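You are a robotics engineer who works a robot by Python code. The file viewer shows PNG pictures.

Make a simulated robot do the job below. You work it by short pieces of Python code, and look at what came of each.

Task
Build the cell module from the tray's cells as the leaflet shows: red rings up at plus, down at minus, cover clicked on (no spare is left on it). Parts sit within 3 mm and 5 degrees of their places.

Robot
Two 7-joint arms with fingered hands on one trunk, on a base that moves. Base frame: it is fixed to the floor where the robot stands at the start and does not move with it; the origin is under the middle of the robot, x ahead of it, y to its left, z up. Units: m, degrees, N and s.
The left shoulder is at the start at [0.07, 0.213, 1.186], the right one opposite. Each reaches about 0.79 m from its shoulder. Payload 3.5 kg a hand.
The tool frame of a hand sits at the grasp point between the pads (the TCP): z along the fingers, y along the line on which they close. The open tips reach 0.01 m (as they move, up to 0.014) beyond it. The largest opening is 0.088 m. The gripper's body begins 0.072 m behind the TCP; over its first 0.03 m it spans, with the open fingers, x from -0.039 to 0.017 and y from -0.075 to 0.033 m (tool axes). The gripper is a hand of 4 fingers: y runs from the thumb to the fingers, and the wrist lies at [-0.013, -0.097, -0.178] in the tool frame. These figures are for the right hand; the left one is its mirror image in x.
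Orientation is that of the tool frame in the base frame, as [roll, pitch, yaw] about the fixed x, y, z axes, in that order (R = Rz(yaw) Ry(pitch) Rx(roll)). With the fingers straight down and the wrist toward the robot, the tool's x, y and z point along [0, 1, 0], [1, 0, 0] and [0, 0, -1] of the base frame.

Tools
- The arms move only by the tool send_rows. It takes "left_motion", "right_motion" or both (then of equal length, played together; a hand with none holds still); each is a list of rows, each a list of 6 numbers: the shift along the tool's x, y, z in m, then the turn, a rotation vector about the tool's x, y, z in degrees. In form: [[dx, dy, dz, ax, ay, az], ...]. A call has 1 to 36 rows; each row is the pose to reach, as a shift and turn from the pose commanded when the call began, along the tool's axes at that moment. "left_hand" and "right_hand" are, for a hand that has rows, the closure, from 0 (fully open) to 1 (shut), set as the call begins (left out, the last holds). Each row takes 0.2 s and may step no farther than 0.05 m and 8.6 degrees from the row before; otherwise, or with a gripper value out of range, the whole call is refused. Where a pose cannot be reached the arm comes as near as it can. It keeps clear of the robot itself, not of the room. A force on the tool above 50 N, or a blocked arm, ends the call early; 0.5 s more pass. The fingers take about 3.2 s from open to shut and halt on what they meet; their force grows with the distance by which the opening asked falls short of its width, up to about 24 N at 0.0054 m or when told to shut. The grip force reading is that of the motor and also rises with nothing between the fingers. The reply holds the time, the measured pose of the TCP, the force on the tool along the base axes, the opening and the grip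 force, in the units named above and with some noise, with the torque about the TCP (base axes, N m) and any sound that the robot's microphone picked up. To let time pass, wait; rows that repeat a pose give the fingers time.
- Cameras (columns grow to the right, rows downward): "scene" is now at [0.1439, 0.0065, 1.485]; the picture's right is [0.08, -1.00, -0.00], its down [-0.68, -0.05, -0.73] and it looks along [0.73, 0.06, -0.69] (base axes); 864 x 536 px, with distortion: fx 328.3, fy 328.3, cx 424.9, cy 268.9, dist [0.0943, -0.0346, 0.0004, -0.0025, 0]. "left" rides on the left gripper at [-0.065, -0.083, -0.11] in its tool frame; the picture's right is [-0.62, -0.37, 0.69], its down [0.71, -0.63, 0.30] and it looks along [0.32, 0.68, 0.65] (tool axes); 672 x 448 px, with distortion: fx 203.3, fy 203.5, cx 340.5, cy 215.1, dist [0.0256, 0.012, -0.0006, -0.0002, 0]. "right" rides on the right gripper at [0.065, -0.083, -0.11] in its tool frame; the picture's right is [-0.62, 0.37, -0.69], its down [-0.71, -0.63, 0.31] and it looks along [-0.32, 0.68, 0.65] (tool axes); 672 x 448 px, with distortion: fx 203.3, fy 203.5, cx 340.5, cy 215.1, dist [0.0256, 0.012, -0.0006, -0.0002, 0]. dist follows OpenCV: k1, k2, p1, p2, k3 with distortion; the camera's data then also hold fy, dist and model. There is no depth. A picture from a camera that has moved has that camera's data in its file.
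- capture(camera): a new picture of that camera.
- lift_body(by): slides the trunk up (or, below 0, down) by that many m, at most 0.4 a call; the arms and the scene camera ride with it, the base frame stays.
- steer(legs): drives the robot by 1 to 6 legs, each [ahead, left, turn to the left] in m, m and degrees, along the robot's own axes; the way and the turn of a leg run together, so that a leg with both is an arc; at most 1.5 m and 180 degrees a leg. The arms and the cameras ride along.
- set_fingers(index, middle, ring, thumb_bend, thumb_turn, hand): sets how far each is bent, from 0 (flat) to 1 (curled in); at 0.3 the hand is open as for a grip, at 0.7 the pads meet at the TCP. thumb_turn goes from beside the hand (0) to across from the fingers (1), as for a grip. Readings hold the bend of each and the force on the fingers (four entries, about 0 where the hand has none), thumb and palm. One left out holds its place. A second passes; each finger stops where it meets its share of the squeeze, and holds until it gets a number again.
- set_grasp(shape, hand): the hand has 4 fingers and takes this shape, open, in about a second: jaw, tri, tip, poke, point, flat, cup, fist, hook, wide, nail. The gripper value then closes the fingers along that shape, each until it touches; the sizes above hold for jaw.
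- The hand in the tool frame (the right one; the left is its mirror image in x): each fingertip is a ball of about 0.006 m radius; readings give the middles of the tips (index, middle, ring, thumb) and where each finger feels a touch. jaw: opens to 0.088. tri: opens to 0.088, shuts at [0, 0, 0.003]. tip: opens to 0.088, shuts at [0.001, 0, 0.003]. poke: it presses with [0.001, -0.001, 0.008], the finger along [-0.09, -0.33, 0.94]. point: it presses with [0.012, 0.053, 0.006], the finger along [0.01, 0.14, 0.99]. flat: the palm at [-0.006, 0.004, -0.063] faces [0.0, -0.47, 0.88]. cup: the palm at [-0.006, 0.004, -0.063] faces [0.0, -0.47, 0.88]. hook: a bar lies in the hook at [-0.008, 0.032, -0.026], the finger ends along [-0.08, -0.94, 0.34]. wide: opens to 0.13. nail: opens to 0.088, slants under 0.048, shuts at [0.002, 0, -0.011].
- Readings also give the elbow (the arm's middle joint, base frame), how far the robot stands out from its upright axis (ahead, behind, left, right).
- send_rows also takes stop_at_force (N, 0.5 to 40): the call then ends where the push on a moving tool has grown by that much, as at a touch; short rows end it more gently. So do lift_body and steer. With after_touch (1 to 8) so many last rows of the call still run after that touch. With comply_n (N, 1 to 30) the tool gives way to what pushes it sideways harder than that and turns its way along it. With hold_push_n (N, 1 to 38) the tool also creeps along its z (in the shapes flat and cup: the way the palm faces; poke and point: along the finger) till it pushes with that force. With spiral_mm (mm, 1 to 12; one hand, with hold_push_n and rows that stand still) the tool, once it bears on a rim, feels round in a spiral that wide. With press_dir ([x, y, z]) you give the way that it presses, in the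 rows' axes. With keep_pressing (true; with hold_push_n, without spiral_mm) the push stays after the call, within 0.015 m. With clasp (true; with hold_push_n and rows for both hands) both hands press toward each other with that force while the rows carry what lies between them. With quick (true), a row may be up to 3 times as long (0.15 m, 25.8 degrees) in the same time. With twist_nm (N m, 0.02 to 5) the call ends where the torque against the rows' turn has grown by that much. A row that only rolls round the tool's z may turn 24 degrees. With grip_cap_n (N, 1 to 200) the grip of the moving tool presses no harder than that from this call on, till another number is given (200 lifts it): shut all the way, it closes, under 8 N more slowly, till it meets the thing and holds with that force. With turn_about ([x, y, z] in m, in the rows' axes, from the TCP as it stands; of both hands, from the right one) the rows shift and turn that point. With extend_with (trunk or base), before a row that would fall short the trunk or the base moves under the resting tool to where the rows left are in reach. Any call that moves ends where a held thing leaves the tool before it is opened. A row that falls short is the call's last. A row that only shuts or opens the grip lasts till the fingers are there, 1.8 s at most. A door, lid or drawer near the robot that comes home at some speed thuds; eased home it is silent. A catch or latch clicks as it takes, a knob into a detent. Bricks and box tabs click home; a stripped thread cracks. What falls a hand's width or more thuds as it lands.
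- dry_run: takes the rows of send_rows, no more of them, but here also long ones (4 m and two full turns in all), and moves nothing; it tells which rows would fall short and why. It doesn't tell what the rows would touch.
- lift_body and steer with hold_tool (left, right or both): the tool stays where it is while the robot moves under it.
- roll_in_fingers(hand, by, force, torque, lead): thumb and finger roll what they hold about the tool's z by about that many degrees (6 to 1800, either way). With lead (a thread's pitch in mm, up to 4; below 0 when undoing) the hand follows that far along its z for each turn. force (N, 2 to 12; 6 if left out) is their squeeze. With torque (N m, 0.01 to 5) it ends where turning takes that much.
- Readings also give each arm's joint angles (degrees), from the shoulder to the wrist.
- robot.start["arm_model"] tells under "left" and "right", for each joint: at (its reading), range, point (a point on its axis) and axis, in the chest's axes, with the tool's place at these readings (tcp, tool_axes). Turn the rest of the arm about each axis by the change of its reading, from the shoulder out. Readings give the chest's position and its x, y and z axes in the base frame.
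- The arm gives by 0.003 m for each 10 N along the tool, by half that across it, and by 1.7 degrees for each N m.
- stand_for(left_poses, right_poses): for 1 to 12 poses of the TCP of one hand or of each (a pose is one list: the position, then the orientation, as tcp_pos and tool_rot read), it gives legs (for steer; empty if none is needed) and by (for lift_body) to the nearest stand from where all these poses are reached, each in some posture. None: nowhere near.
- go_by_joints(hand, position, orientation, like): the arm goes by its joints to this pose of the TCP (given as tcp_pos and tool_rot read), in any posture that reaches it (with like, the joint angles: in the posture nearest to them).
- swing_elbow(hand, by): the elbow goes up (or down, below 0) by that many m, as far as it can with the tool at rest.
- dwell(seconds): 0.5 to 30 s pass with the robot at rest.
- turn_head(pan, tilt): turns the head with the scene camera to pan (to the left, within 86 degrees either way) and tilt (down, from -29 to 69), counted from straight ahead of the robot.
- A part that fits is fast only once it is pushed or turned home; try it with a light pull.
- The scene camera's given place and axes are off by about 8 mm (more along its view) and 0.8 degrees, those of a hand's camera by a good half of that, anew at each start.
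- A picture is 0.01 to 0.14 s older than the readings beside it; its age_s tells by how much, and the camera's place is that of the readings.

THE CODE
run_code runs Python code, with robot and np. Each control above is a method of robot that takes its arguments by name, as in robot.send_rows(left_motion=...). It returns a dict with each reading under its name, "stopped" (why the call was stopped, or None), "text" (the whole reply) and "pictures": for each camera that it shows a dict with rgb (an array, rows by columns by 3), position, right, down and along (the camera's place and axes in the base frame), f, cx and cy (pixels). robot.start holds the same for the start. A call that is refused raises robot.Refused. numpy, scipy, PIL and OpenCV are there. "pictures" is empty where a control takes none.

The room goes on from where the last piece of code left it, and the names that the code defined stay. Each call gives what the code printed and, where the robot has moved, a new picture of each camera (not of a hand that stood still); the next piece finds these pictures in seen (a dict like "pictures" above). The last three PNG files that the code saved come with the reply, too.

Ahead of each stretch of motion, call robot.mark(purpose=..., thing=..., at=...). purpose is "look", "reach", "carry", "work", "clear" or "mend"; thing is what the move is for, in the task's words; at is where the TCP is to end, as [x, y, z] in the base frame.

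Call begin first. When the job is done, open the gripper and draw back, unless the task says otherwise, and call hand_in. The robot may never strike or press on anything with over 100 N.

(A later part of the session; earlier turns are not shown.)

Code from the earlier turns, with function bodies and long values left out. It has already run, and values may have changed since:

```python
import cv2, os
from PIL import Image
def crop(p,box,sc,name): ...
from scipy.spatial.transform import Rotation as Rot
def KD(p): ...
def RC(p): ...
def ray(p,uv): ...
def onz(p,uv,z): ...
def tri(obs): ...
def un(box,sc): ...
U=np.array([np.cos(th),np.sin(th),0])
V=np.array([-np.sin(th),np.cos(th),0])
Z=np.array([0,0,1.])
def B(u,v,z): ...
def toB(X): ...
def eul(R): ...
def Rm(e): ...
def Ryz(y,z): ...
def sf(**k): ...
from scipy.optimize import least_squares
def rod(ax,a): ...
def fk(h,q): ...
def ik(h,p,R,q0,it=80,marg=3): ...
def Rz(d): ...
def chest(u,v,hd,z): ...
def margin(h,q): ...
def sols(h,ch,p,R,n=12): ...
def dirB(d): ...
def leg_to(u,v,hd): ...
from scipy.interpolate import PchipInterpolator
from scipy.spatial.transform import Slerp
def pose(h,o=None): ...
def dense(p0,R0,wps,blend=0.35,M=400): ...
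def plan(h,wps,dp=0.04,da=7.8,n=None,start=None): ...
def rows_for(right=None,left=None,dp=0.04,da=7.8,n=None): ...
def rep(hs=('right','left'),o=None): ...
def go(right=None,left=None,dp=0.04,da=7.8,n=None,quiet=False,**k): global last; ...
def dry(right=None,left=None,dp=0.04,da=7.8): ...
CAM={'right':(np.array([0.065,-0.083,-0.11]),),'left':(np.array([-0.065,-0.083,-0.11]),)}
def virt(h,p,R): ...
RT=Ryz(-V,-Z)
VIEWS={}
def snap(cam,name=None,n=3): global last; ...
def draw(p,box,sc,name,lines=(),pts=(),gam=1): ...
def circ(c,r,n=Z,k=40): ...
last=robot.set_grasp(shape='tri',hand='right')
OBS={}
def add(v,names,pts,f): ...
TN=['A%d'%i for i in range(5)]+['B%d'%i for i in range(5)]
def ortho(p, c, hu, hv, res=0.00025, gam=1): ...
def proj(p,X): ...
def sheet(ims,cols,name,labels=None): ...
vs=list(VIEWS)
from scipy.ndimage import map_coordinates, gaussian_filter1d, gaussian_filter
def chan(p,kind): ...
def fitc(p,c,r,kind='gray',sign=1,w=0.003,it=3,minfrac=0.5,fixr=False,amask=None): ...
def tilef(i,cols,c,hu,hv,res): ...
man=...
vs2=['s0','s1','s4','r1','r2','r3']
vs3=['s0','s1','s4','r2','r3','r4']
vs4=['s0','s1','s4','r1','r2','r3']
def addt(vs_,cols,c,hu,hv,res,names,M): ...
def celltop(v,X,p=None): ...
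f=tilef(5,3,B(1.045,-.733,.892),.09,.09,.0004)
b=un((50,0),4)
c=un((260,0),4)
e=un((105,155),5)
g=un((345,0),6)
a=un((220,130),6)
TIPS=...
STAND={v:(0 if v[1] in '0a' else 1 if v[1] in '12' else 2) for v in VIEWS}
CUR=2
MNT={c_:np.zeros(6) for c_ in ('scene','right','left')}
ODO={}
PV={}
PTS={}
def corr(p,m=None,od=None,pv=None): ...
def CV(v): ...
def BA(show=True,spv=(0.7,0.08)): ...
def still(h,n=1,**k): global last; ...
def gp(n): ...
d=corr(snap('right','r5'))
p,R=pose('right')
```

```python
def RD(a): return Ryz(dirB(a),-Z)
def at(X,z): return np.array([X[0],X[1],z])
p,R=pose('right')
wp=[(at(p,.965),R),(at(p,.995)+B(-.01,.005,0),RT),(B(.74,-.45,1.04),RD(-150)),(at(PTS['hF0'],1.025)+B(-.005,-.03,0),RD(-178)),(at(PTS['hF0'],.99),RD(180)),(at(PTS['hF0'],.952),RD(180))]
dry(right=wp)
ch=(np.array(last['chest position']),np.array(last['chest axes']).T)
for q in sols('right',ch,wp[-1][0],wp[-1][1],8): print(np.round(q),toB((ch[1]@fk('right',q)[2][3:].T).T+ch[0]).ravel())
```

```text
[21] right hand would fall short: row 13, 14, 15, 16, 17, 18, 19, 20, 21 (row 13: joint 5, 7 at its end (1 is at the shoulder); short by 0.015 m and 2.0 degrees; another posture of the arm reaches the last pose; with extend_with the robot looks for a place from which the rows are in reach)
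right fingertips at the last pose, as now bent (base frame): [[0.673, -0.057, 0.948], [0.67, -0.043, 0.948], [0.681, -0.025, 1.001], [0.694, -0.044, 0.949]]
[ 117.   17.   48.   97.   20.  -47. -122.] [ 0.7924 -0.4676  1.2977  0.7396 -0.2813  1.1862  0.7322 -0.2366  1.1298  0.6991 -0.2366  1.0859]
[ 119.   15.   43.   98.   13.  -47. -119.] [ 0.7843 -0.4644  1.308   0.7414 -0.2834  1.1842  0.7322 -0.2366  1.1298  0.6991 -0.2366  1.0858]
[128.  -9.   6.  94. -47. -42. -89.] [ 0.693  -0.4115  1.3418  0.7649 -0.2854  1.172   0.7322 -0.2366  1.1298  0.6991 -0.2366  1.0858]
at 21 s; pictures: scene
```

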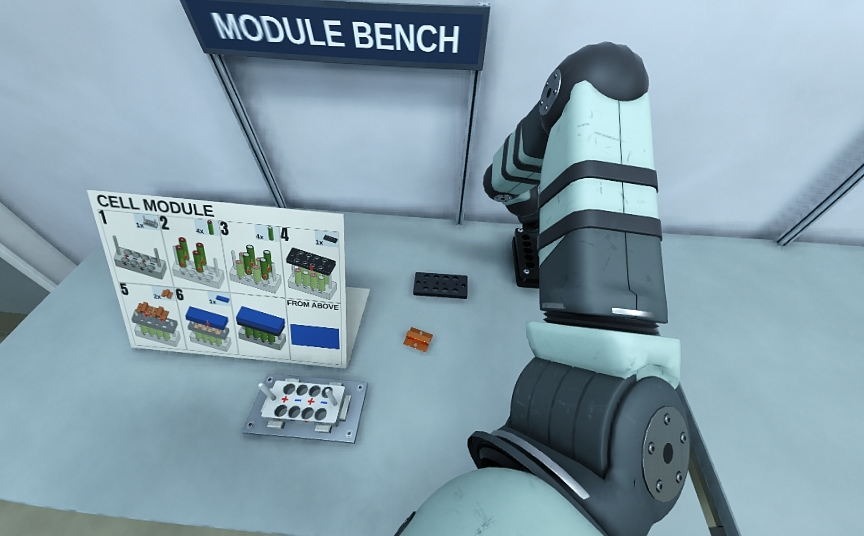

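```python
def dry(right=None,left=None,dp=0.04,da=7.8):
    rw=rows_for(right,left,dp,da);print([len(v) for v in rw.values()],[x for x in robot.dry_run(**rw)['text'].split('\n') if 'fingertips' not in x])
def carry_wp(hole,a0,a1,zf=.952):
    p,R=pose('right');H=PTS[hole]
    return [(at(p,.965),R),(at(p,.995)+B(-.006,.003,0),RD(a0)),(at((p+H)/2,1.04),RD((a0+a1)/2)),(at(H,1.03)+B(.02,-.025,0),RD(a1-0.04*(a1-a0))),(at(H,.995),RD(a1)),(at(H,zf),RD(a1))]
for hole,a1 in [('hF0',-90),('hF0',-60),('hF0',-30),('hK0',0),('hK0',20),('hK0',40),('hK0',60),('hF2',45),('hF2',70)]:
    print(hole,a1,end=' ');dry(right=carry_wp(hole,-90,a1))
for n in ('A0','A3','B0','B3'):
    for a_ in (-90,80,90):
        so=sols('right',ch,at(PTS[n],.914),RD(a_),8);print(n,a_,np.round(so[0]) if so else None)
```

```text
hF0 -90 [21] ["right hand would fall short: row 17, 18, 19, 20, 21 (row 17: the arm would meet the robot's body; short by 0.023 m and 0.0 degrees; the last pose is in reach with the trunk moved by -0.1 m; with extend_with the robot looks for a place from which the rows are in reach)"]
hF0 -60 [21] ["right hand would fall short: row 17, 18, 19, 20, 21 (row 17: the arm would meet the robot's body; short by 0.027 m and 1.0 degrees; no clear posture reaches the last pose from here; it does with the base 0.1 m ahead and 0.0 to the left; it does with the tool turned by [10.0, 11.0, 0.0] degrees about the base axes; with extend_with the robot looks for a place from which the rows are in reach)"]
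hF0 -30 [21] ["right hand would fall short: row 17, 18, 19, 20, 21 (row 17: the arm would meet the robot's body; short by 0.027 m and 3.0 degrees; no clear posture reaches the last pose from here; it does with the base 0.071 m ahead and 0.071 to the left; it does with the tool turned by [3.0, 15.0, 0.0] degrees about the base axes; with extend_with the robot looks for a place from which the rows are in reach)"]
hK0 0 [20] ['every row is in reach']
hK0 20 [20] ['every row is in reach']
hK0 40 [22] ['every row is in reach']
hK0 60 [25] ['right hand would fall short: row 12, 13, 14, 15, 16, 17, 18 (row 12: joint 4 at its end (1 is at the shoulder); short by 0.019 m and 4.0 degrees; another posture of the arm reaches the last pose; with extend_with the robot looks for a place from which the rows are in reach)']
hF2 45 [23] ['right hand would fall short: row 10, 11, 12, 13, 14, 15, 16, 17, 18, 19, 20, 21, 22, 23 (row 10: joint 4 at its end (1 is at the shoulder); short by 0.017 m and 4.0 degrees; another posture of the arm reaches the last pose; with extend_with the robot looks for a place from which the rows are in reach)']
hF2 70 [26] ['right hand would fall short: row 10, 11, 12, 13, 14, 15, 16, 17, 18, 19, 20, 21, 22, 23, 24, 25, 26 (row 10: joint 1, 4 at its end (1 is at the shoulder); short by 0.005 m and 1.0 degrees; another posture of the arm reaches the last pose; with extend_with the robot looks for a place from which the rows are in reach)']
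A0 -90 [120.  19. -49. 100.   4. -29.  96.]
A0 80 [  79.  110.   88.   78.   57.  -37. -142.]
A0 90 [  16.  114.  107.   80.   -2.  -55. -115.]
A3 -90 [118.  30. -38.  79.  22. -40.  83.]
A3 80 [132.  75. -43.  43. -67. -49. -53.]
A3 90 [133.  80. -29.  40. -54. -67. -69.]
B0 -90 [123.  25. -49.  99.  10. -27.  89.]
B0 80 [  43.  114.   95.   78.   20.  -52. -124.]
B0 90 [   9.  112.  100.   72.  -25.  -59. -102.]
B3 -90 [115.  30. -48.  79.   6. -39.  89.]
B3 80 [140.  84. -38.  35. -59. -63. -59.]
B3 90 [148.  84. -35.  37. -38. -75. -84.]
at 21 s; pictures: scene
```

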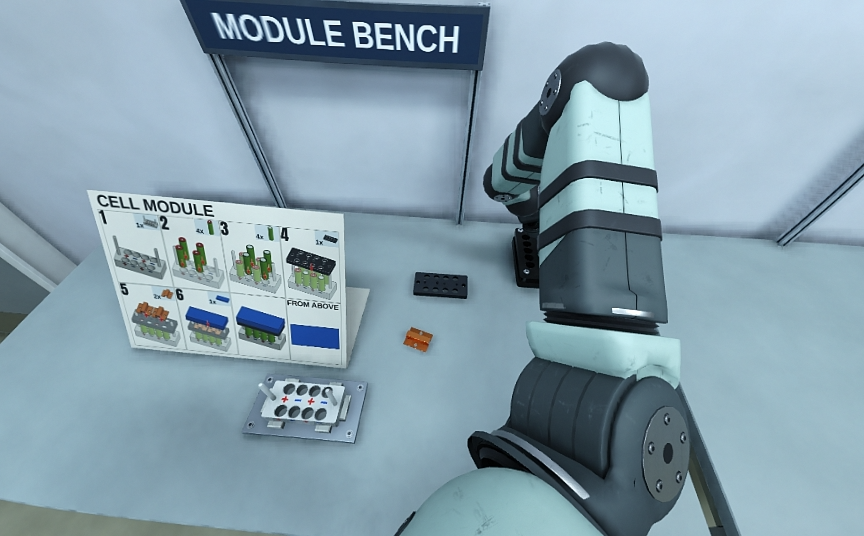

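```python
def carry_wp(hole,a0,a1,zf=.952,off=np.zeros(3)):
    p,R=pose('right');H=PTS[hole]+off
    return [(at(p,.965),R),(at(p,.995)+B(-.004,.006,0),RD(a0)),(B(.82,-.47,1.025),RD(a0+.5*(a1-a0))),(at(H,1.025)+B(.015,-.02,0),RD(a1-0.03*(a1-a0))),(at(H,.995),RD(a1)),(at(H,zf),RD(a1))]
for hole,a1 in [('hF0',-20),('hF0',-12),('hF0',-5),('hF0',100),('hF0',140),('hK0',15),('hK0',30),('hK2',0),('hK2',20),('hK2',40),('hF2',10),('hF2',30),('hF2',45),('hF2',70)]:
    print(hole,a1,end=' ');dry(right=carry_wp(hole,-90,a1,.92))
```

```text
hF0 -20 [21] ["right hand would fall short: row 17, 18, 19, 20, 21 (row 17: the arm would meet the robot's body; short by 0.041 m and 5.0 degrees; no clear posture reaches the last pose from here; it does with the base 0.071 m ahead and 0.071 to the left; it does with the tool turned by [1.0, 15.0, 0.0] degrees about the base axes; with extend_with the robot looks for a place from which the rows are in reach)"]
hF0 -12 [21] ["right hand would fall short: row 17, 18, 19, 20 (row 17: the arm would meet the robot's body; short by 0.028 m and 4.0 degrees; no clear posture reaches the last pose from here; it does with the base 0.071 m ahead and 0.071 to the left; it does with the tool turned by [-1.0, 15.0, 0.0] degrees about the base axes; with extend_with the robot looks for a place from which the rows are in reach)"]
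hF0 -5 [21] ["right hand would fall short: row 17 (row 17: the arm would meet the robot's body; short by 0.019 m and 3.0 degrees; another posture of the arm reaches the last pose; with extend_with the robot looks for a place from which the rows are in reach)"]
hF0 100 [31] ['right hand would fall short: row 12, 13, 14, 15, 16, 17, 18, 19, 20, 21, 22, 23, 24, 25, 26, 27 (row 12: joint 4 at its end (1 is at the shoulder); short by 0.01 m and 3.0 degrees; another posture of the arm reaches the last pose; with extend_with the robot looks for a place from which the rows are in reach)']
hF0 140 [36] ['right hand would fall short: row 13, 14, 15, 16, 17, 18, 19, 20, 21, 22, 23, 24, 25, 26, 27, 28, 29, 30, 31, 32, 33, 34, 35, 36 (row 13: joint 1, 4 at its end (1 is at the shoulder); short by 0.014 m and 5.0 degrees; another posture of the arm reaches the last pose; with extend_with the robot looks for a place from which the rows are in reach)']
hK0 15 [21] ['every row is in reach']
hK0 30 [22] ['every row is in reach']
hK2 0 [20] ['every row is in reach']
hK2 20 [21] ['every row is in reach']
hK2 40 [23] ['every row is in reach']
hF2 10 [21] ['every row is in reach']
hF2 30 [22] ['every row is in reach']
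hF2 45 [24] ['right hand would fall short: row 14, 15, 16, 17, 18, 19 (row 14: joint 4 at its end (1 is at the shoulder); short by 0.028 m and 8.0 degrees; another posture of the arm reaches the last pose; with extend_with the robot looks for a place from which the rows are in reach)']
hF2 70 [27] ['right hand would fall short: row 12, 13, 14, 15, 16, 17, 18, 19, 20, 21, 22, 23, 24, 25, 26, 27 (row 12: joint 4 at its end (1 is at the shoulder); short by 0.009 m and 2.0 degrees; another posture of the arm reaches the last pose; with extend_with the robot looks for a place from which the rows are in reach)']
at 21 s; pictures: scene
```

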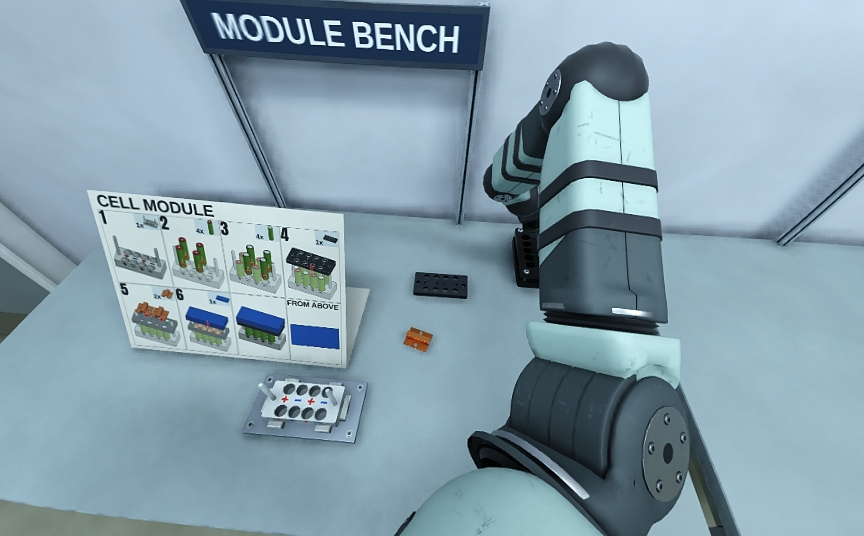

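```python
def dense(p0,R0,wps,M=600):
    ps=[p0]+[np.array(w[0],float) for w in wps];Rs=[R0]+[w[1] for w in wps]
    L=[max(np.linalg.norm(ps[i+1]-ps[i])/0.05,np.degrees(Rot.from_matrix(Rs[i+1]@Rs[i].T).magnitude())/8.6,1e-3) for i in range(len(wps))]
    t=np.r_[0,np.cumsum(np.array(L)**.7)];tt=np.linspace(0,t[-1],M);Q=np.array([U,V,Z])
    Pp=PchipInterpolator(t,np.array(ps)@Q.T)(tt)@Q
    qs=Rot.from_matrix(np.array(Rs)).as_quat()
    for i in range(1,len(qs)):
        if qs[i]@qs[i-1]<0:qs[i]*=-1
    return Pp,Rot.from_quat(PchipInterpolator(t,qs)(tt)),np.clip(np.searchsorted(t,tt[1:]-1e-9)-1,0,len(wps)-1)
def plan(h,wps,dp=0.04,da=7.8,n=None,start=None):
    p0,R0=start or pose(h);Pp,RR,seg=dense(p0,R0,wps);dps=np.array([w[2] if len(w)>2 else dp for w in wps])[seg]
    ds=np.maximum(np.linalg.norm(np.diff(Pp,axis=0),axis=1)/dps,np.degrees((RR[1:]*RR[:-1].inv()).magnitude())/da)+1e-9
    sc=np.r_[0,np.cumsum(ds)]
    def prof(n):
        w=np.ones(n)
        if n>=3:w[0]=0.5;w[-1]=0.4
        if n>=6:w[-2]=0.75
        return w
    if n is None:
        n=1
        while prof(n).sum()<sc[-1]:n+=1
    w=prof(n);sk=np.cumsum(w)/w.sum()*sc[-1];idx=np.interp(sk,sc,np.arange(len(sc)))
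    pk=np.array([np.interp(idx,np.arange(len(sc)),Pp[:,j]) for j in range(3)]).T;Rk=Slerp(np.arange(len(sc)),RR)(np.clip(idx,0,len(sc)-1))
    return [[float(x) for x in np.r_[R0.T@(p-p0),Rot.from_matrix(R0.T@R).as_rotvec(degrees=True)]] for p,R in zip(pk,Rk.as_matrix())]
for n in ['A1','A2','A3','A4','B2','B3','B4']:
    q=celltop(None,PTS[n],corr(VIEWS['r5']))
    if q is not None:OBS[n]['r5']=q
def carry_wp(hole,a0,a1,zf=.952,off=np.zeros(3)):
    p,R=pose('right');H=PTS[hole]+off
    return [(at(p,.96),R,.014),(at(p,.995)+B(-.004,.006,0),RD(a0),.03),(B(.82,-.47,1.025),RD(a0+.5*(a1-a0))),(at(H,1.025)+B(.015,-.02,0),RD(a1-0.03*(a1-a0))),(at(H,.995),RD(a1),.03),(at(H,zf),RD(a1),.025)]
robot.mark(purpose="carry",thing="first plus cell",at=list(at(PTS['hF2'],.92)))
go(right=carry_wp('hF2',-90,15));print(last['right_fingertips'])
d=corr(snap('right','r6'));snap('scene','s6')
HN=['h%s%d'%(a_,k) for a_ in 'FK' for k in range(4)]
p,R=pose('right')
draw(d,(210,180,390,330),8,'a.png',[circ(PTS[n],.0096) for n in HN]+[circ(p+R@[0.0003,.0007,z],.009,R[:,2]) for z in (-.0075,.0575)],gam=.7)
```

```text
t 26.9 stopped None {'right_touch': [[0.0062, 0.0084, 0.0031], [-0.0054, 0.0073, 0.0041], None, [-0.0001, -0.0083, 0.0036]], "right joints allow a turn about the tool's z of": [10.0, -230.0]} chest [ 0.3636 -0.5509  1.186 ]
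  right [ 0.6378 -0.2922  0.9518] y [0.9681 0.2504 0.007 ] z [ 0.0068  0.0017 -1.    ] F [-0.2  0.1 -0.9] open 0.0096 ff [8.3, 7.5, 0.0, 0.1, 14.8, 0.1] 
    q [132.6, -15.5, 57.8, 126.0, 69.8, -4.3, 76.2] elb [ 0.6272 -0.4019  1.3624]
[[0.0074, 0.0126, 0.0035], [-0.0082, 0.0103, 0.0032], [-0.0213, -0.0028, -0.0552], [-0.0001, -0.0119, 0.003]]
at 27 s; pictures: scene, right, a.png
```

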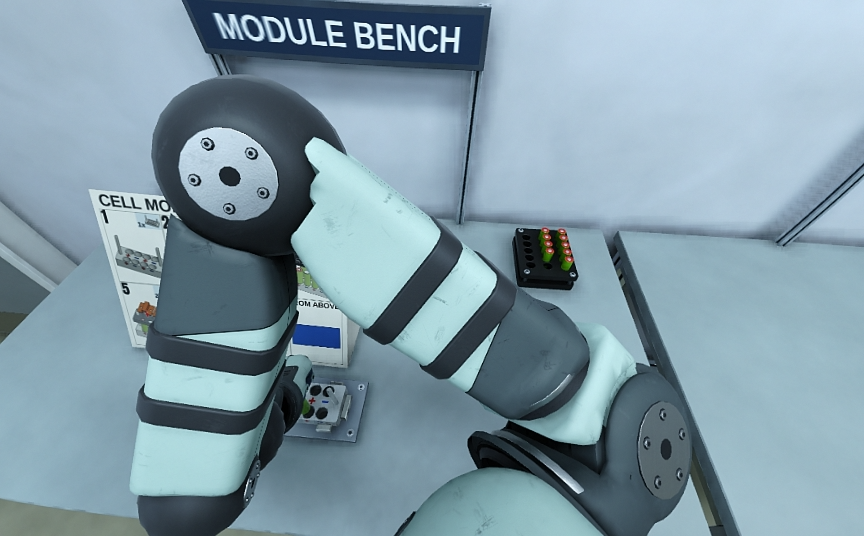

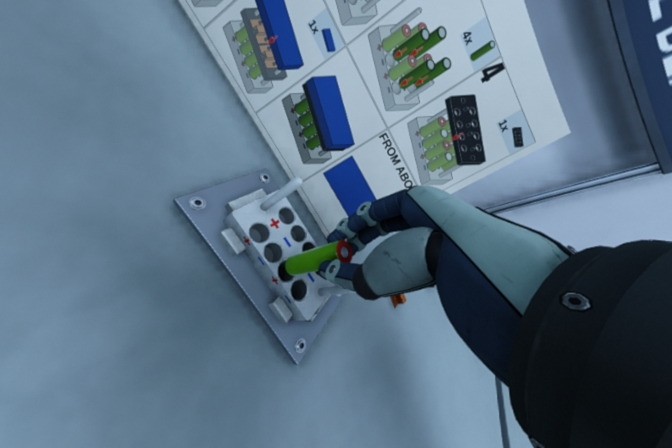

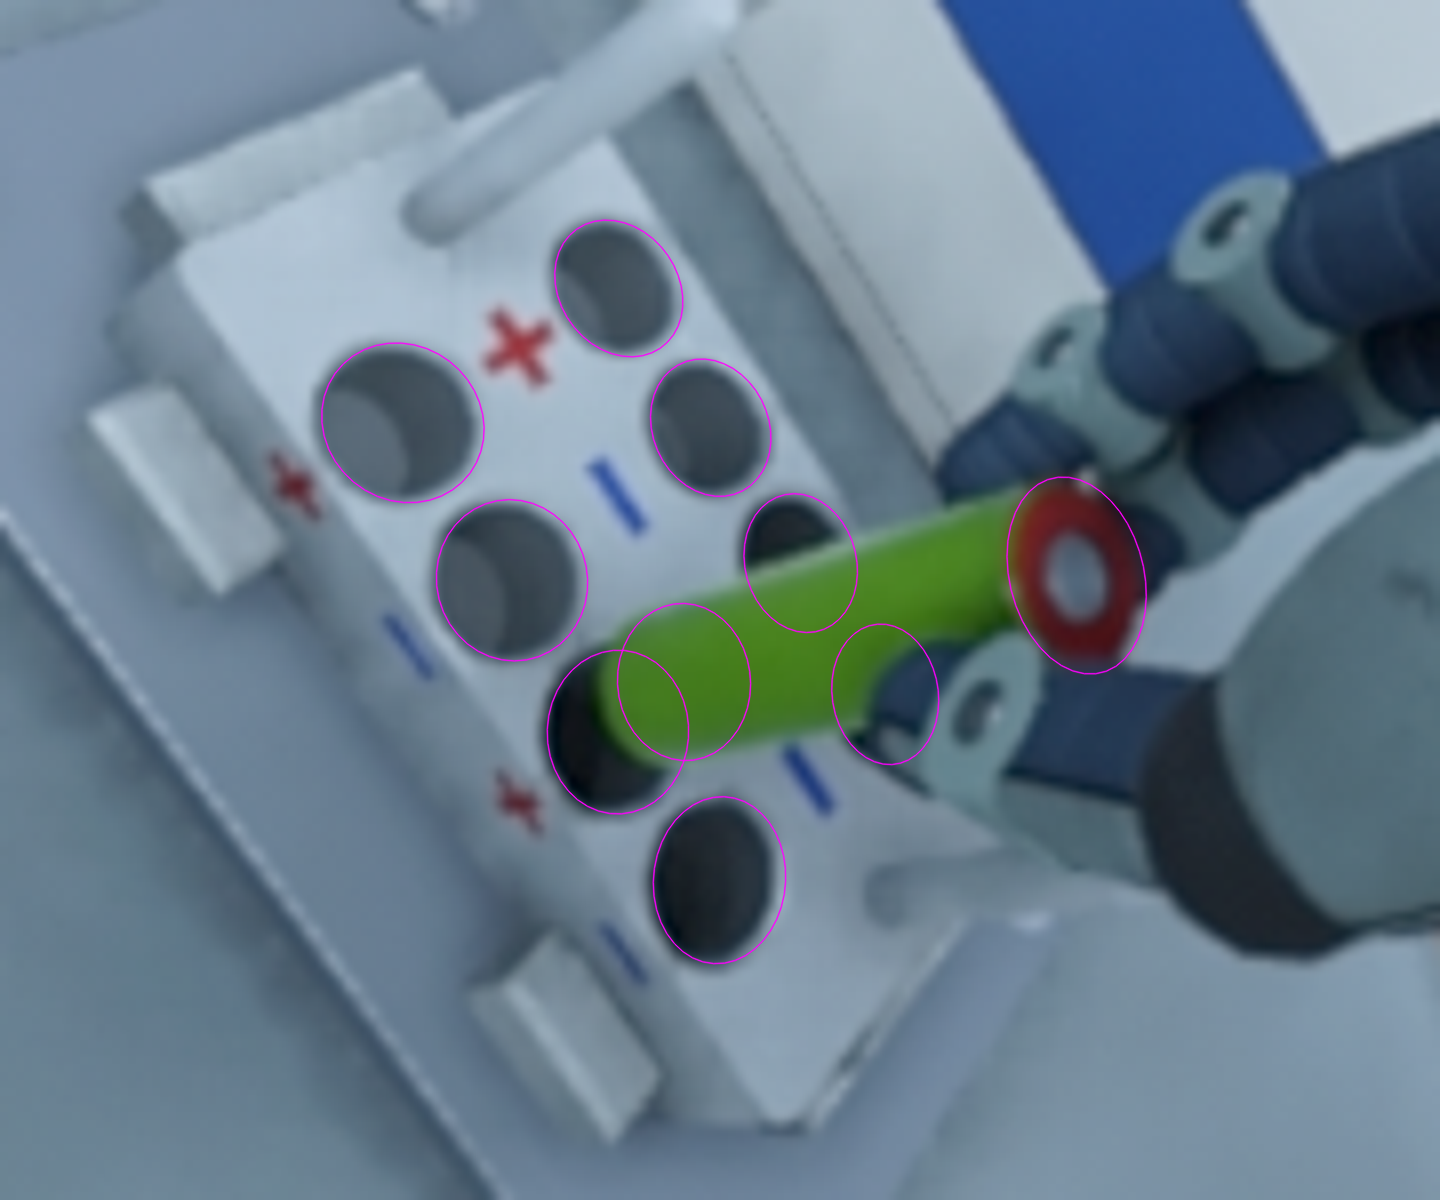

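```python
ds=corr(VIEWS['s6'])
draw(ds,(280,365,360,440),16,'a.png',[circ(PTS[n],.0096) for n in HN]+[circ(p+R@[0.0003,.0007,z],.009,R[:,2]) for z in (-.0075,.0575)],gam=.7)
im=Image.fromarray(VIEWS['r6']['rgb']).crop((180,0,580,220)).rotate(75,expand=True,resample=Image.BICUBIC);im.resize((im.width*3,im.height*3),Image.LANCZOS).save('b.png')
for n in HN:
    o=fitc(d,PTS[n],.0096,minfrac=.7)
    if o: print(n,toB(o[0]-PTS[n])*1e3,o[1:])
for n in ('A1','A2','A3','A4'):
    o=fitc(CV('r4'),at(PTS[n],.922),.009,'R',-1,w=.002);print(n,o[1:],toB(o[0]-PTS[n])*1e3)
draw(d,(240,200,310,270),16,'c.png',[circ(PTS[n]-z*Z,.0096) for n in ('hF0','hF1') for z in (0.015,0.02)],gam=.7)
```

```text
hF0 [-1.0447  0.3254  0.    ] (np.float64(0.00940770136523001), np.float64(0.10456531655957546))
hF1 [-1.0205  0.4581  0.    ] (np.float64(0.009377851350688408), np.float64(0.09769949859986596))
hF2 [0.1195 0.2862 0.    ] (np.float64(0.010270615303001546), np.float64(0.14739479110980735))
hF3 [-1.0294  0.7925  0.    ] (np.float64(0.009237384036147368), np.float64(0.14014011533492604))
hK0 [-1.0374  0.5276  0.    ] (np.float64(0.00922452942431771), np.float64(0.09380912617130976))
hK1 [-1.1076  0.4614  0.    ] (np.float64(0.009227356933862074), np.float64(0.0924184272602345))
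hK3 [-0.8045 -0.2533  0.    ] (np.float64(0.009162612896139443), np.float64(0.6538665232276152))
A1 (np.float64(0.009298463257568638), np.float64(0.05609110108396355)) [-0.2164 -0.3999 -1.1425]
A2 (np.float64(0.00928901205196136), np.float64(0.053886247789219216)) [-0.0417 -0.4001 -1.0182]
A3 (np.float64(0.009255023329220844), np.float64(0.07551500974228767)) [ 0.0521 -0.4732 -1.1647]
A4 (np.float64(0.009222968624338888), np.float64(0.05430676202645892)) [ 0.1752 -0.6208 -1.3219]
at 27 s; pictures: a.png, b.png, c.png
```

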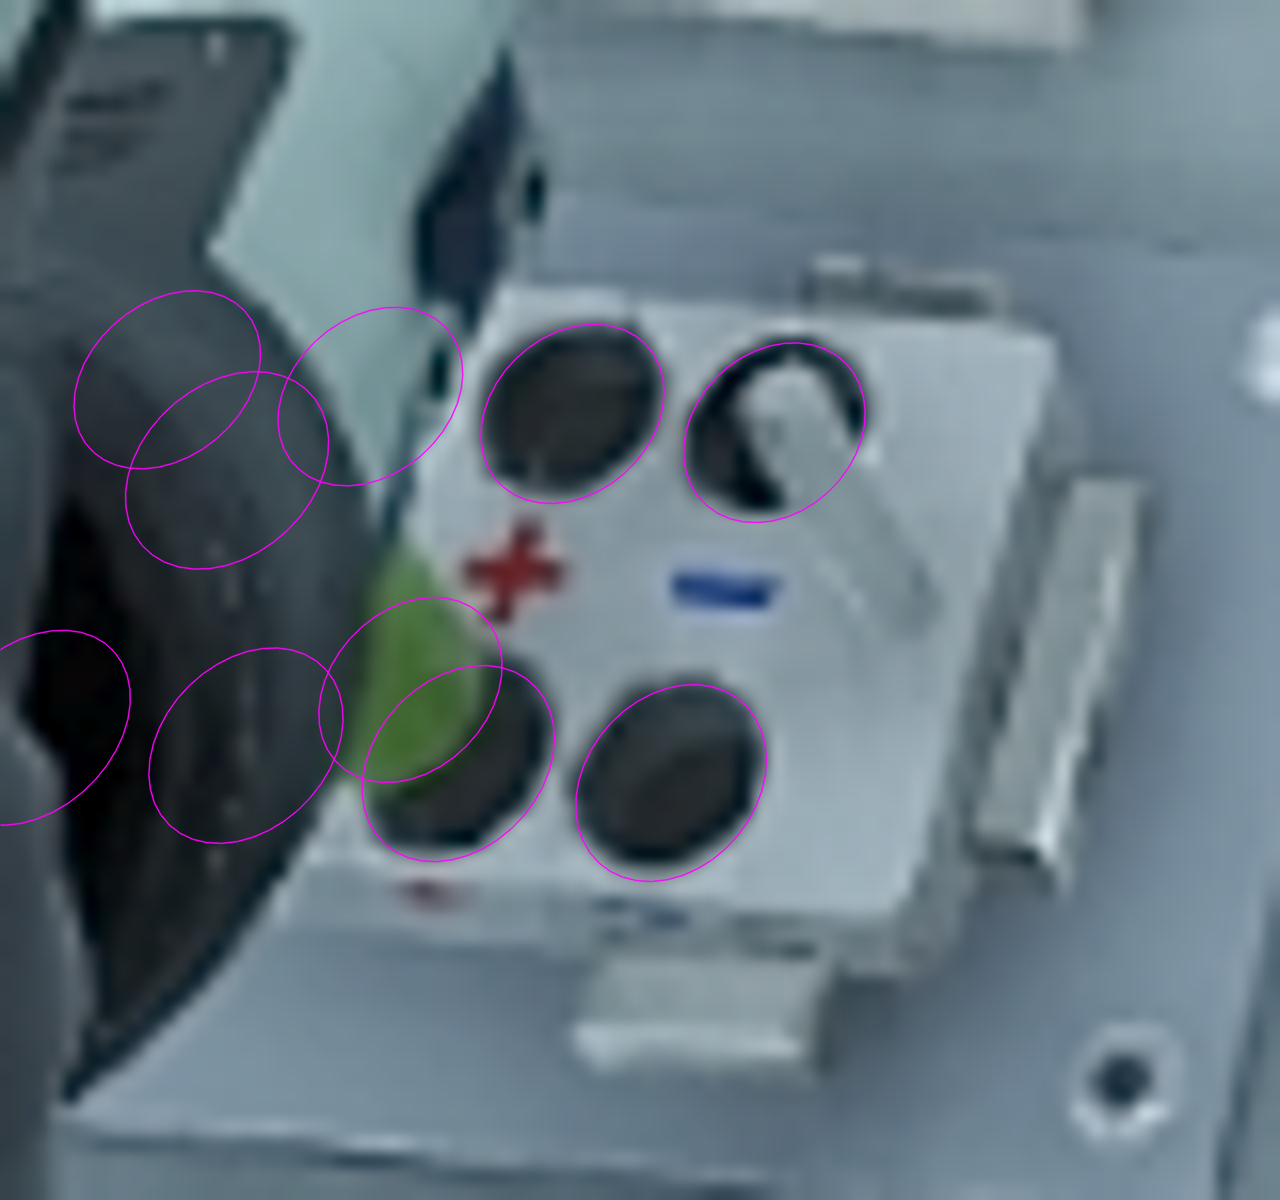

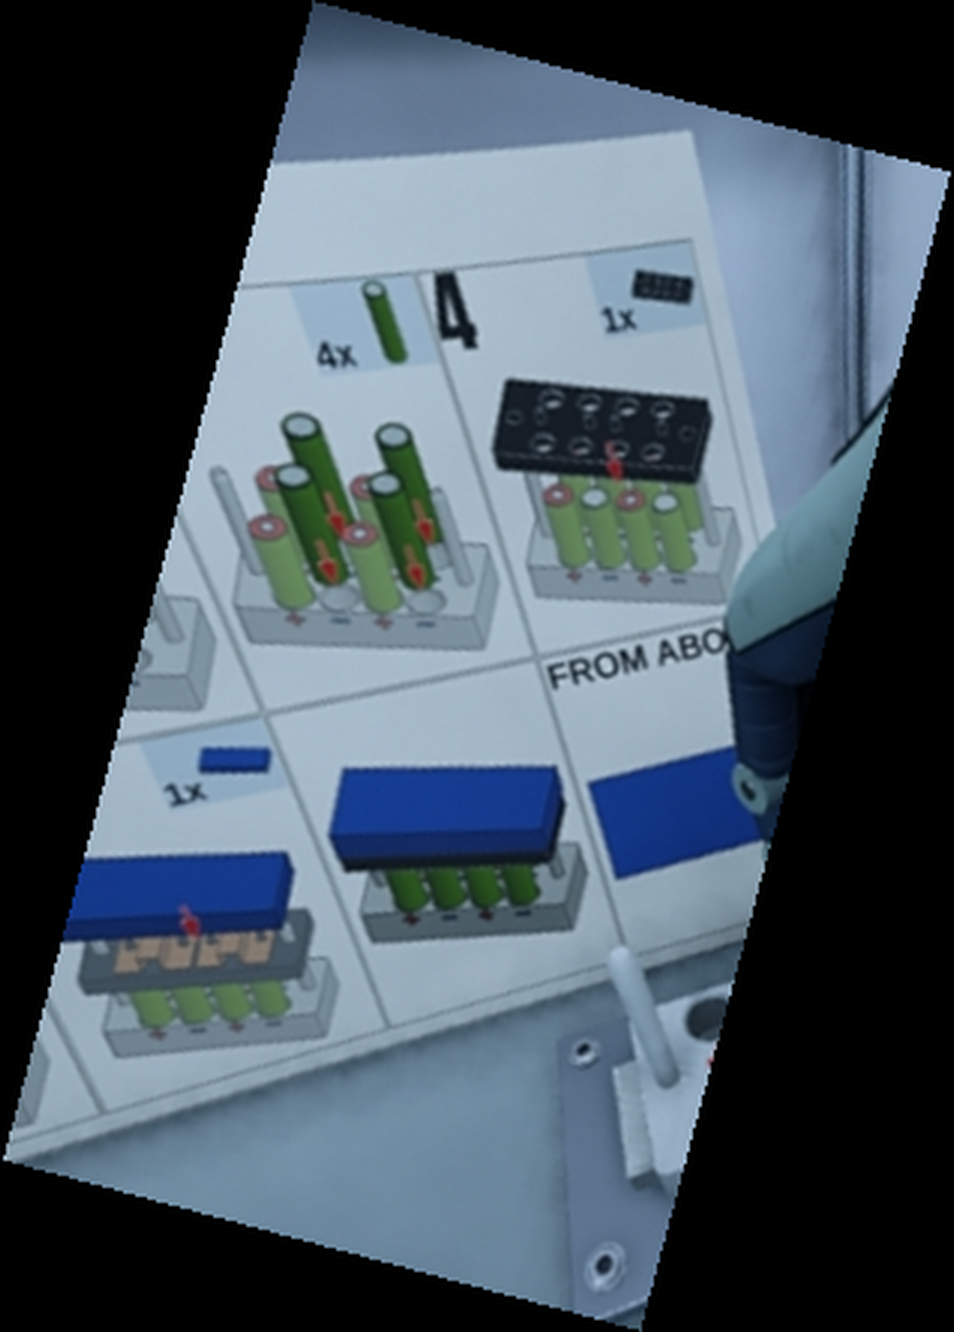

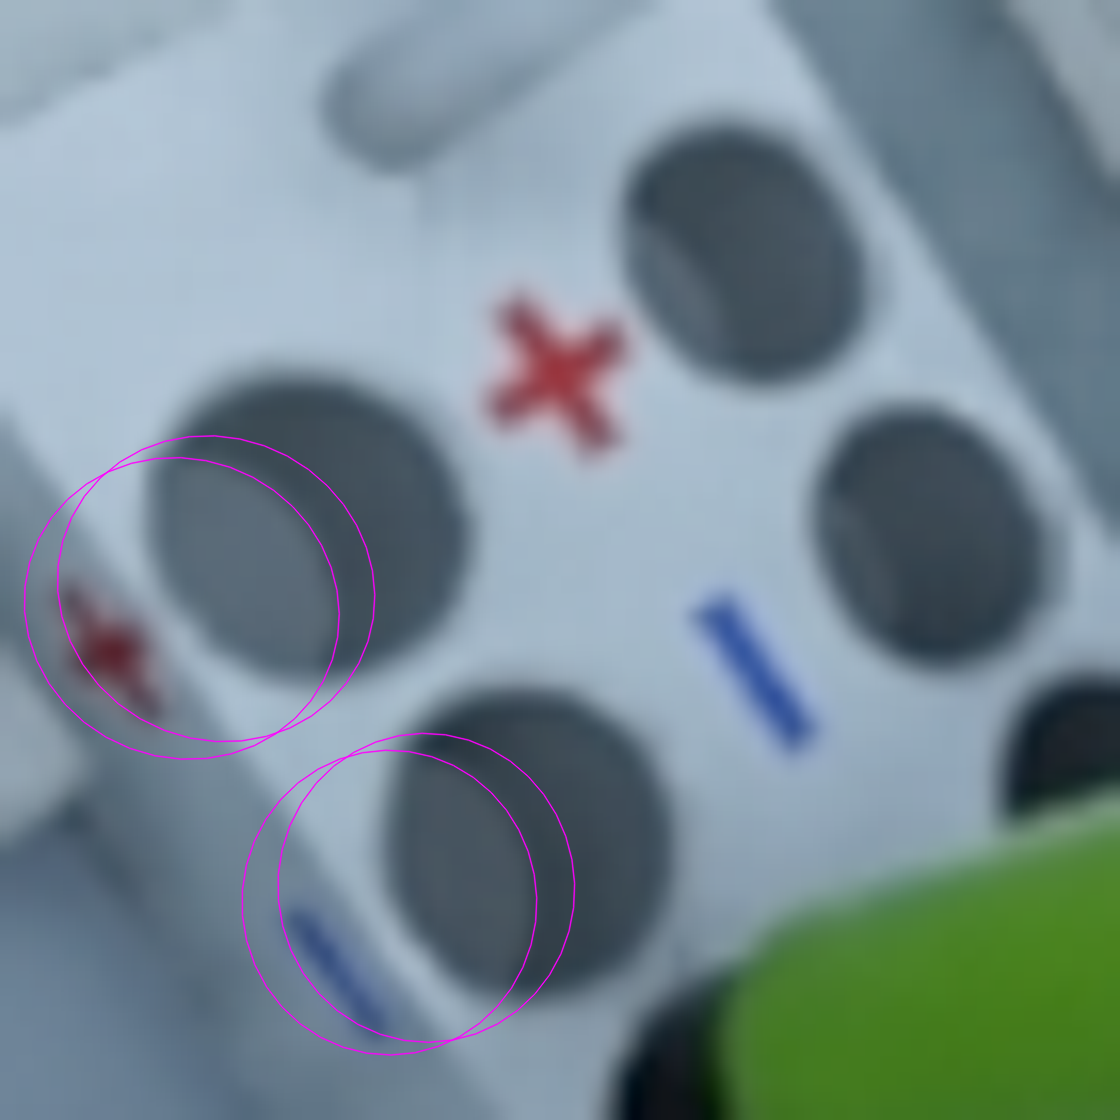

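```python
def lin(p): return (p['rgb']/255.)**2.2
for v in ('r6','r1','s4','l3'):
    o=fitc(CV(v),PTS['hF0'],.0096,lin(VIEWS[v]).mean(2));print(v,o[1:])
print(fitc(CV('r4'),at(PTS['A3'],.922),.009,lin(VIEWS['r4'])[...,0],-1,w=.002)[1:])
RCELL=.0091;LCELL=.064
def hshift(d,holes):
    I=lin(d).mean(2);sh=[]
    for n in holes:
        o=fitc(d,PTS[n],.0096,I,minfrac=.7)
        if o and o[2]<.22 and abs(o[1]-.0098)<.0005: sh.append(o[0]-PTS[n])
    print('  holes',len(sh),toB(np.median(sh,0))*1e3 if sh else None,np.std(sh,0)*1e3 if sh else None)
    return np.median(sh,0) if sh else np.zeros(3)
def cellpts(d,T,ax,r=None,L=None,lo=0.3):
    r=r or RCELL;L=L or LCELL
    o=d['position'];w=o-T;w=w-ax*(w@ax);D=np.linalg.norm(w);w/=D;s_=np.cross(ax,w);a0=np.arccos(r/D);P_=[];N_=[];K_=[]
    for sg in (1,-1):
        n=np.cos(a0)*w+sg*np.sin(a0)*s_
        for t in np.linspace(lo,.98,14):P_.append(T+ax*L*t+r*n);N_.append(ax);K_.append(0)
    for a_ in np.linspace(-a0,a0,22)[1:-1]:
        P_.append(T+ax*L+r*(np.cos(a_)*w+np.sin(a_)*s_));N_.append(-np.sin(a_)*w+np.cos(a_)*s_);K_.append(1)
    return np.array(P_),np.array(N_),np.array(K_)
def edges(d,Pw,Tn,inside,w):
    q=proj(d,Pw);t=proj(d,Pw+1e-4*Tn)-q;t/=np.linalg.norm(t,axis=1)[:,None];n=np.c_[t[:,1],-t[:,0]];n*=np.sign(((q-inside)*n).sum(1))[:,None]
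    ss=np.linspace(-w,w,41);G=q[:,None]+ss[None,:,None]*n[:,None];I=(d['rgb']/255.)**1.6
    val=np.stack([map_coordinates(I[...,c_],[G[...,1],G[...,0]],order=3,mode='nearest') for c_ in range(3)],-1)
    g=np.linalg.norm(np.gradient(val,axis=1),axis=2)/(ss[1]-ss[0]);j=g.argmax(1);E=q+ss[j][:,None]*n
    def grn(X):
        c_=np.stack([map_coordinates(d['rgb'][...,k].astype(float),[X[:,1],X[:,0]],order=1,mode='nearest') for k in range(3)],-1);return (c_[:,1]-c_[:,2])/(c_.sum(1)+20)
    ok=(j>0)&(j<40)&(g.max(1)>.012)&(grn(E-2.5*n)>.08)&(grn(E+2.5*n)<.1)
    return E,n,ok
def button(d,X,ax,red=True):
    q=proj(d,X)[0];x=d['rgb'].astype(float);yy,xx=np.mgrid[:x.shape[0],:x.shape[1]]
    for k in range(4):
        m=(xx-q[0])**2+(yy-q[1])**2<(7 if k<2 else 6.5)**2;I=x[...,1]+x[...,2];w=np.clip(I-(I[m].min()*.6+I[m].max()*.4),0,(I[m].max()-I[m].min())*.25)*m
        q=np.array([(w*xx).sum(),(w*yy).sum()])/w.sum()
    return q
def fitcell(ds,h,T0=(0.0003,.0007,-.0075),ax0=(0,0),btn=True,sT=(.0007,.0007,.001),box=None,lo=.3,w0=5):
    p,R=pose(h);x=np.r_[T0,ax0];T0=np.array(T0)
    def mk(x):
        ax=R@np.array([x[3],x[4],1.]);return p+R@x[:3],ax/np.linalg.norm(ax)
    for w in (w0,3,2,2):
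        T,ax=mk(x);Es=[]
        for d in ds:
            Pw,Tn,K_=cellpts(d,T,ax,lo=lo);Es.append(edges(d,Pw,Tn,proj(d,T+ax*LCELL*.8)[0],w if d['cam']!='scene' else max(1.5,w*.6)))
        qb=button(ds[0],T-ax*.001,ax) if btn else None
        def res(x):
            T,ax=mk(x);r=[(x[:3]-T0)/np.array(sT),x[3:5]/.15]
            for d,(E,n,ok) in zip(ds,Es): r.append((((proj(d,cellpts(d,T,ax,lo=lo)[0])-E)*n).sum(1))[ok]/.5)
            if btn:r.append((proj(ds[0],T-ax*.001)[0]-qb)/.3)
            return np.concatenate(r)
        o=least_squares(res,x,loss='soft_l1',x_scale=[1e-3]*3+[.02]*2);x=o.x
    T,ax=mk(x);print('  cell top(tool mm)',x[:3]*1e3,'tilt deg',np.degrees(x[3:5]),'bottom(tool)',R.T@(T+ax*LCELL-p)*1e3,'n',[int(e[2].sum()) for e in Es],'rms',round(float(np.sqrt(np.mean(o.fun**2))),2))
    ims=[]
    for d,(E,n,ok) in zip(ds,Es):
        c_=proj(d,T+ax*LCELL*.6)[0].astype(int);hw=60 if d['cam']!='scene' else 30;bx=(c_[0]-hw,c_[1]-hw,c_[0]+hw,c_[1]+hw);sc=360//hw
        draw(d,bx,sc,'t.png',[circ(T,RCELL,ax),circ(T+ax*LCELL,RCELL,ax)],gam=.7);im=np.array(Image.open('t.png'))
        for e in E[ok]:cv2.circle(im,tuple(np.round((e-bx[:2]+.5)*sc-.5).astype(int).tolist()),2,(255,255,0),-1)
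        ims.append(im)
    os.remove('t.png');sheet(ims,len(ims),'fit.png')
    return T,ax
sh=hshift(d,['hF0','hF1','hF3','hK0','hK1']);shs=hshift(ds,['hF3','hK2'])
ds2=dict(ds,position=ds['position']-shs+sh)
T,ax=fitcell([d],'right');T,ax=fitcell([d,ds2],'right')
```

```text
r6 (np.float64(0.009722704051018216), np.float64(0.08636847589494917))
r1 (np.float64(0.009891773042767464), np.float64(0.15549561504754703))
s4 (np.float64(0.009909042000672868), np.float64(0.2386845516506031))
l3 (np.float64(0.009928496606389807), np.float64(0.16431698405575643))
(np.float64(0.0089043949287732), np.float64(0.09849063801742157))
  holes 5 [-1.0222  0.4962  0.    ] [0.0814 0.1499 0.    ]
  holes 0 None None
  cell top(tool mm) [ 0.0342  0.5122 -5.8912] tilt deg [ 1.2525 -0.8789] bottom(tool) [ 1.4328 -0.4691 58.086 ] n [44] rms 1.04
  cell top(tool mm) [ 0.756  -0.4838 -7.174 ] tilt deg [ 1.0695 -0.3696] bottom(tool) [ 1.9505 -0.8966 56.8135] n [43, 27] rms 1.04
at 27 s; pictures: fit.png
```

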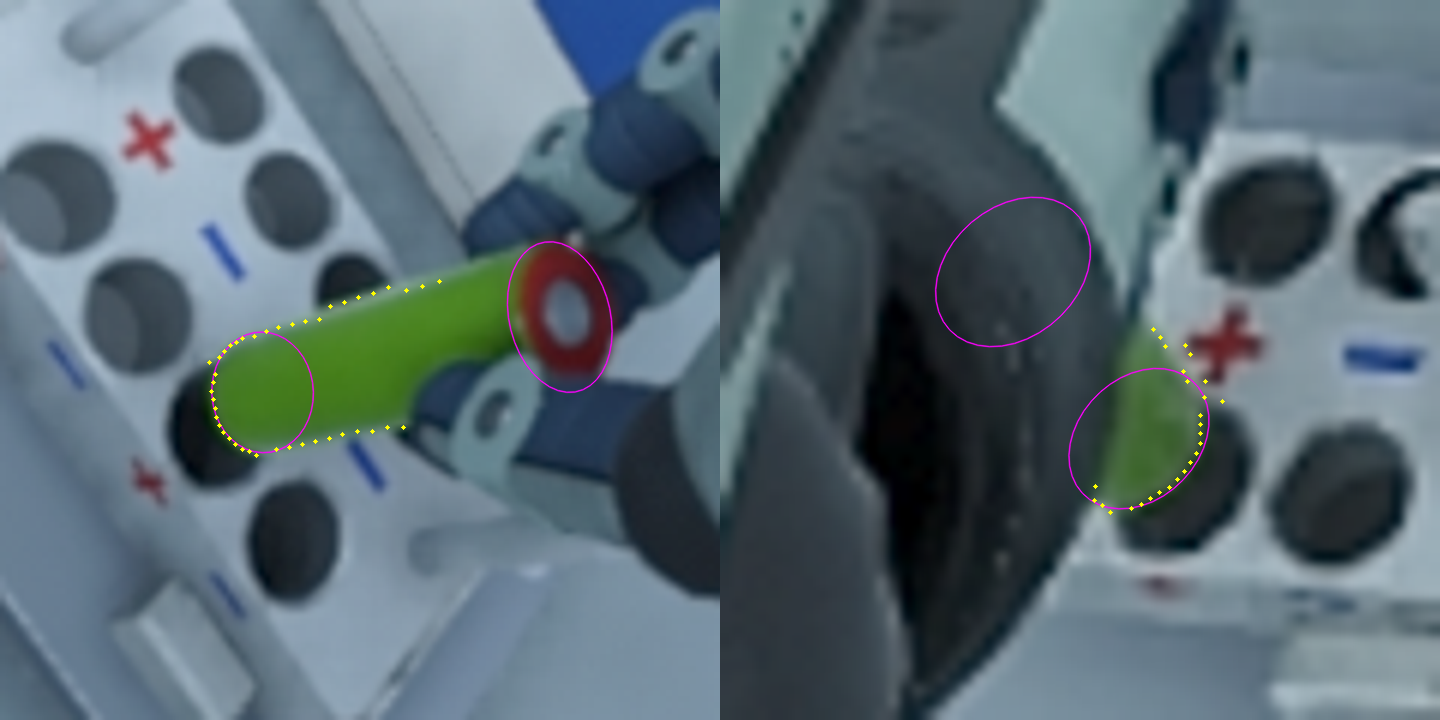

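```python
def hv(h,name=None):
    d0=snap(h,name);d0['tcp']=pose(h);d=virt(h,*pose(h));d['rgb']=d0['rgb'];d['cam']=h;return corr(d)
def align(a,b):
    v=np.cross(a,b);s_=np.linalg.norm(v);return np.eye(3) if s_<1e-9 else rod(v/s_,np.arctan2(s_,a@b))
def aim(h,T,ax,H,dz):
    p,R=pose(h);Q=align(ax,-Z);return H+dz*Z-Q@(T+ax*LCELL-p),Q@R
d=hv('right');sh=hshift(d,['hF0','hF1','hF3','hK0','hK1']);T,ax=fitcell([d],'right',sT=(.0005,.0005,.0005))
print(toB(T+ax*LCELL-PTS['hF2']-sh))
go(right=[aim('right',T,ax,PTS['hF2']+sh,.003)],dp=.005)
d=hv('right','r7');sh=hshift(d,['hF0','hF1','hF3','hK0','hK1']);T,ax=fitcell([d],'right',sT=(.0005,.0005,.0005))
print(toB(T+ax*LCELL-PTS['hF2']-sh),toB(ax))
```

```text
holes 5 [-0.2626  1.0528  0.    ] [0.083 0.134 0.   ]
  cell top(tool mm) [ 0.6734  0.761  -6.7745] tilt deg [ 1.2247 -0.7117] bottom(tool) [ 2.041  -0.0338 57.206 ] n [44] rms 1.07
[0.0021 0.0031 0.0136]
t 28.0 stopped None {'right_touch': [[0.006, 0.0092, 0.0031], [-0.005, 0.0072, 0.0037], None, [0.0004, -0.0079, 0.0028]], "right joints allow a turn about the tool's z of": [0.0, -230.0]} chest [ 0.3635 -0.551   1.186 ]
  right [ 0.6356 -0.2948  0.9402] y [0.9662 0.2574 0.0157] z [ 0.0197 -0.0128 -0.9997] F [-0.6 -0.6 -0.6] open 0.0096 ff [7.6, 8.2, 0.1, 0.0, 14.5, 0.0] 
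    q [131.1, -17.5, 56.9, 125.3, 69.8, -4.0, 76.7] elb [ 0.6202 -0.3959  1.354 ]
  holes 5 [-0.5004  0.9549  0.    ] [0.111  0.2931 0.    ]
  cell top(tool mm) [ 0.7625  0.5132 -7.1594] tilt deg [ 2.8602 -3.0022] bottom(tool) [ 3.949  -2.8315 56.6737] n [44] rms 1.37
[-0.0024  0.0009  0.0024] [-0.0437  0.0219 -0.9988]
at 28 s; pictures: scene, right, fit.png
```

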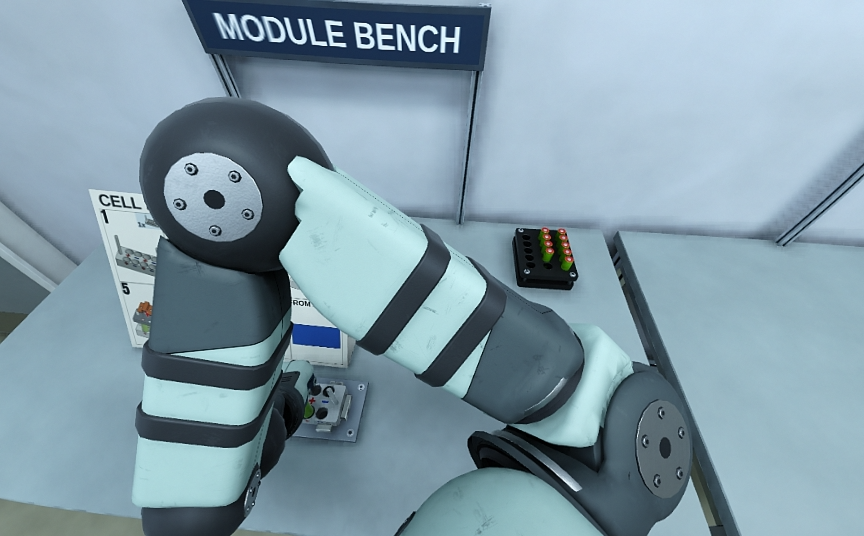

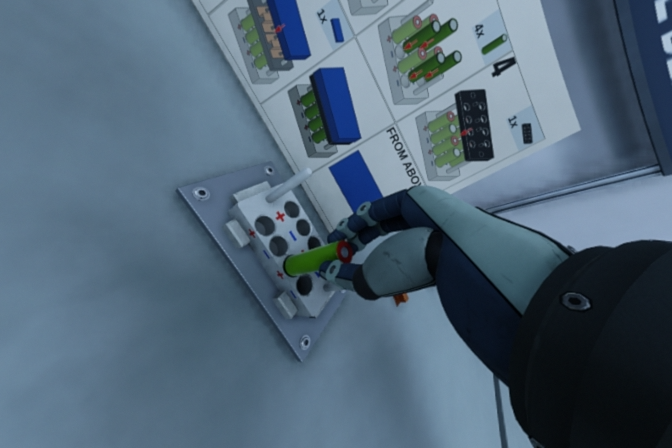

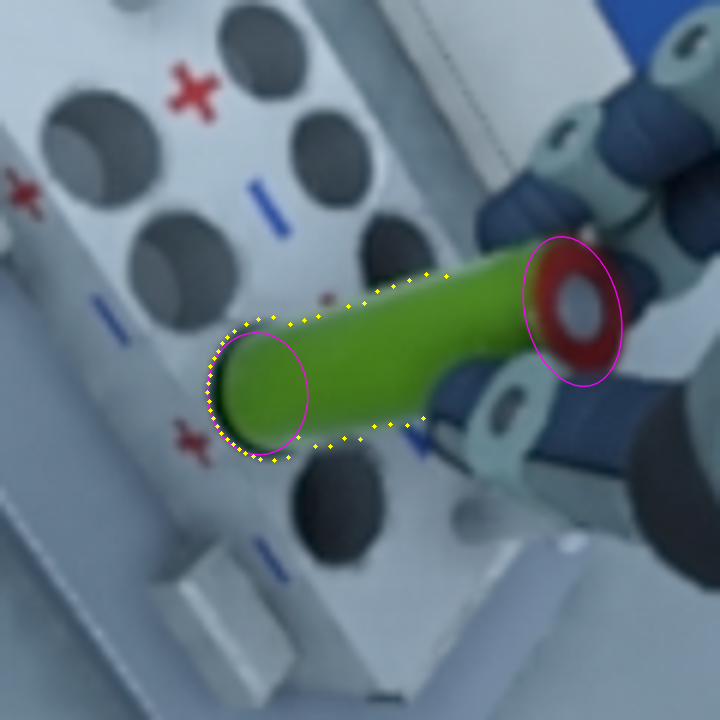

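```python
p,R=pose('right')
go(right=[(p-0.024*Z,R)],dp=.005,stop_at_force=4)
d=hv('right');p,R=pose('right')
draw(d,(240,190,380,320),8,'a.png',[circ(PTS[n]+sh,.0098) for n in HN],gam=.7)
print(button(d,p+R@[.0007,.0007,-.008],R[:,2]),proj(d,p+R@[.0007,.0007,-.008]))
```

```text
t 29.6 stopped None {'right_touch': [[0.0051, 0.009, 0.003], [-0.0048, 0.0071, 0.0047], None, [0.0001, -0.0083, 0.0027]], "right joints allow a turn about the tool's z of": [0.0, -230.0]} chest [ 0.3641 -0.5495  1.1845]
  right [ 0.635  -0.2957  0.9182] y [0.9662 0.2574 0.0174] z [ 0.0214 -0.0124 -0.9997] F [-0.1  0.4  4.7] open 0.0097 ff [8.0, 8.8, 0.1, 0.1, 15.0, 0.1] 
    q [126.1, -18.9, 55.3, 124.0, 71.6, -0.5, 78.2] elb [ 0.624  -0.3798  1.3291]
[344.1636 251.9578] [[344.2047 251.8382]]
at 30 s; pictures: scene, right, a.png
```

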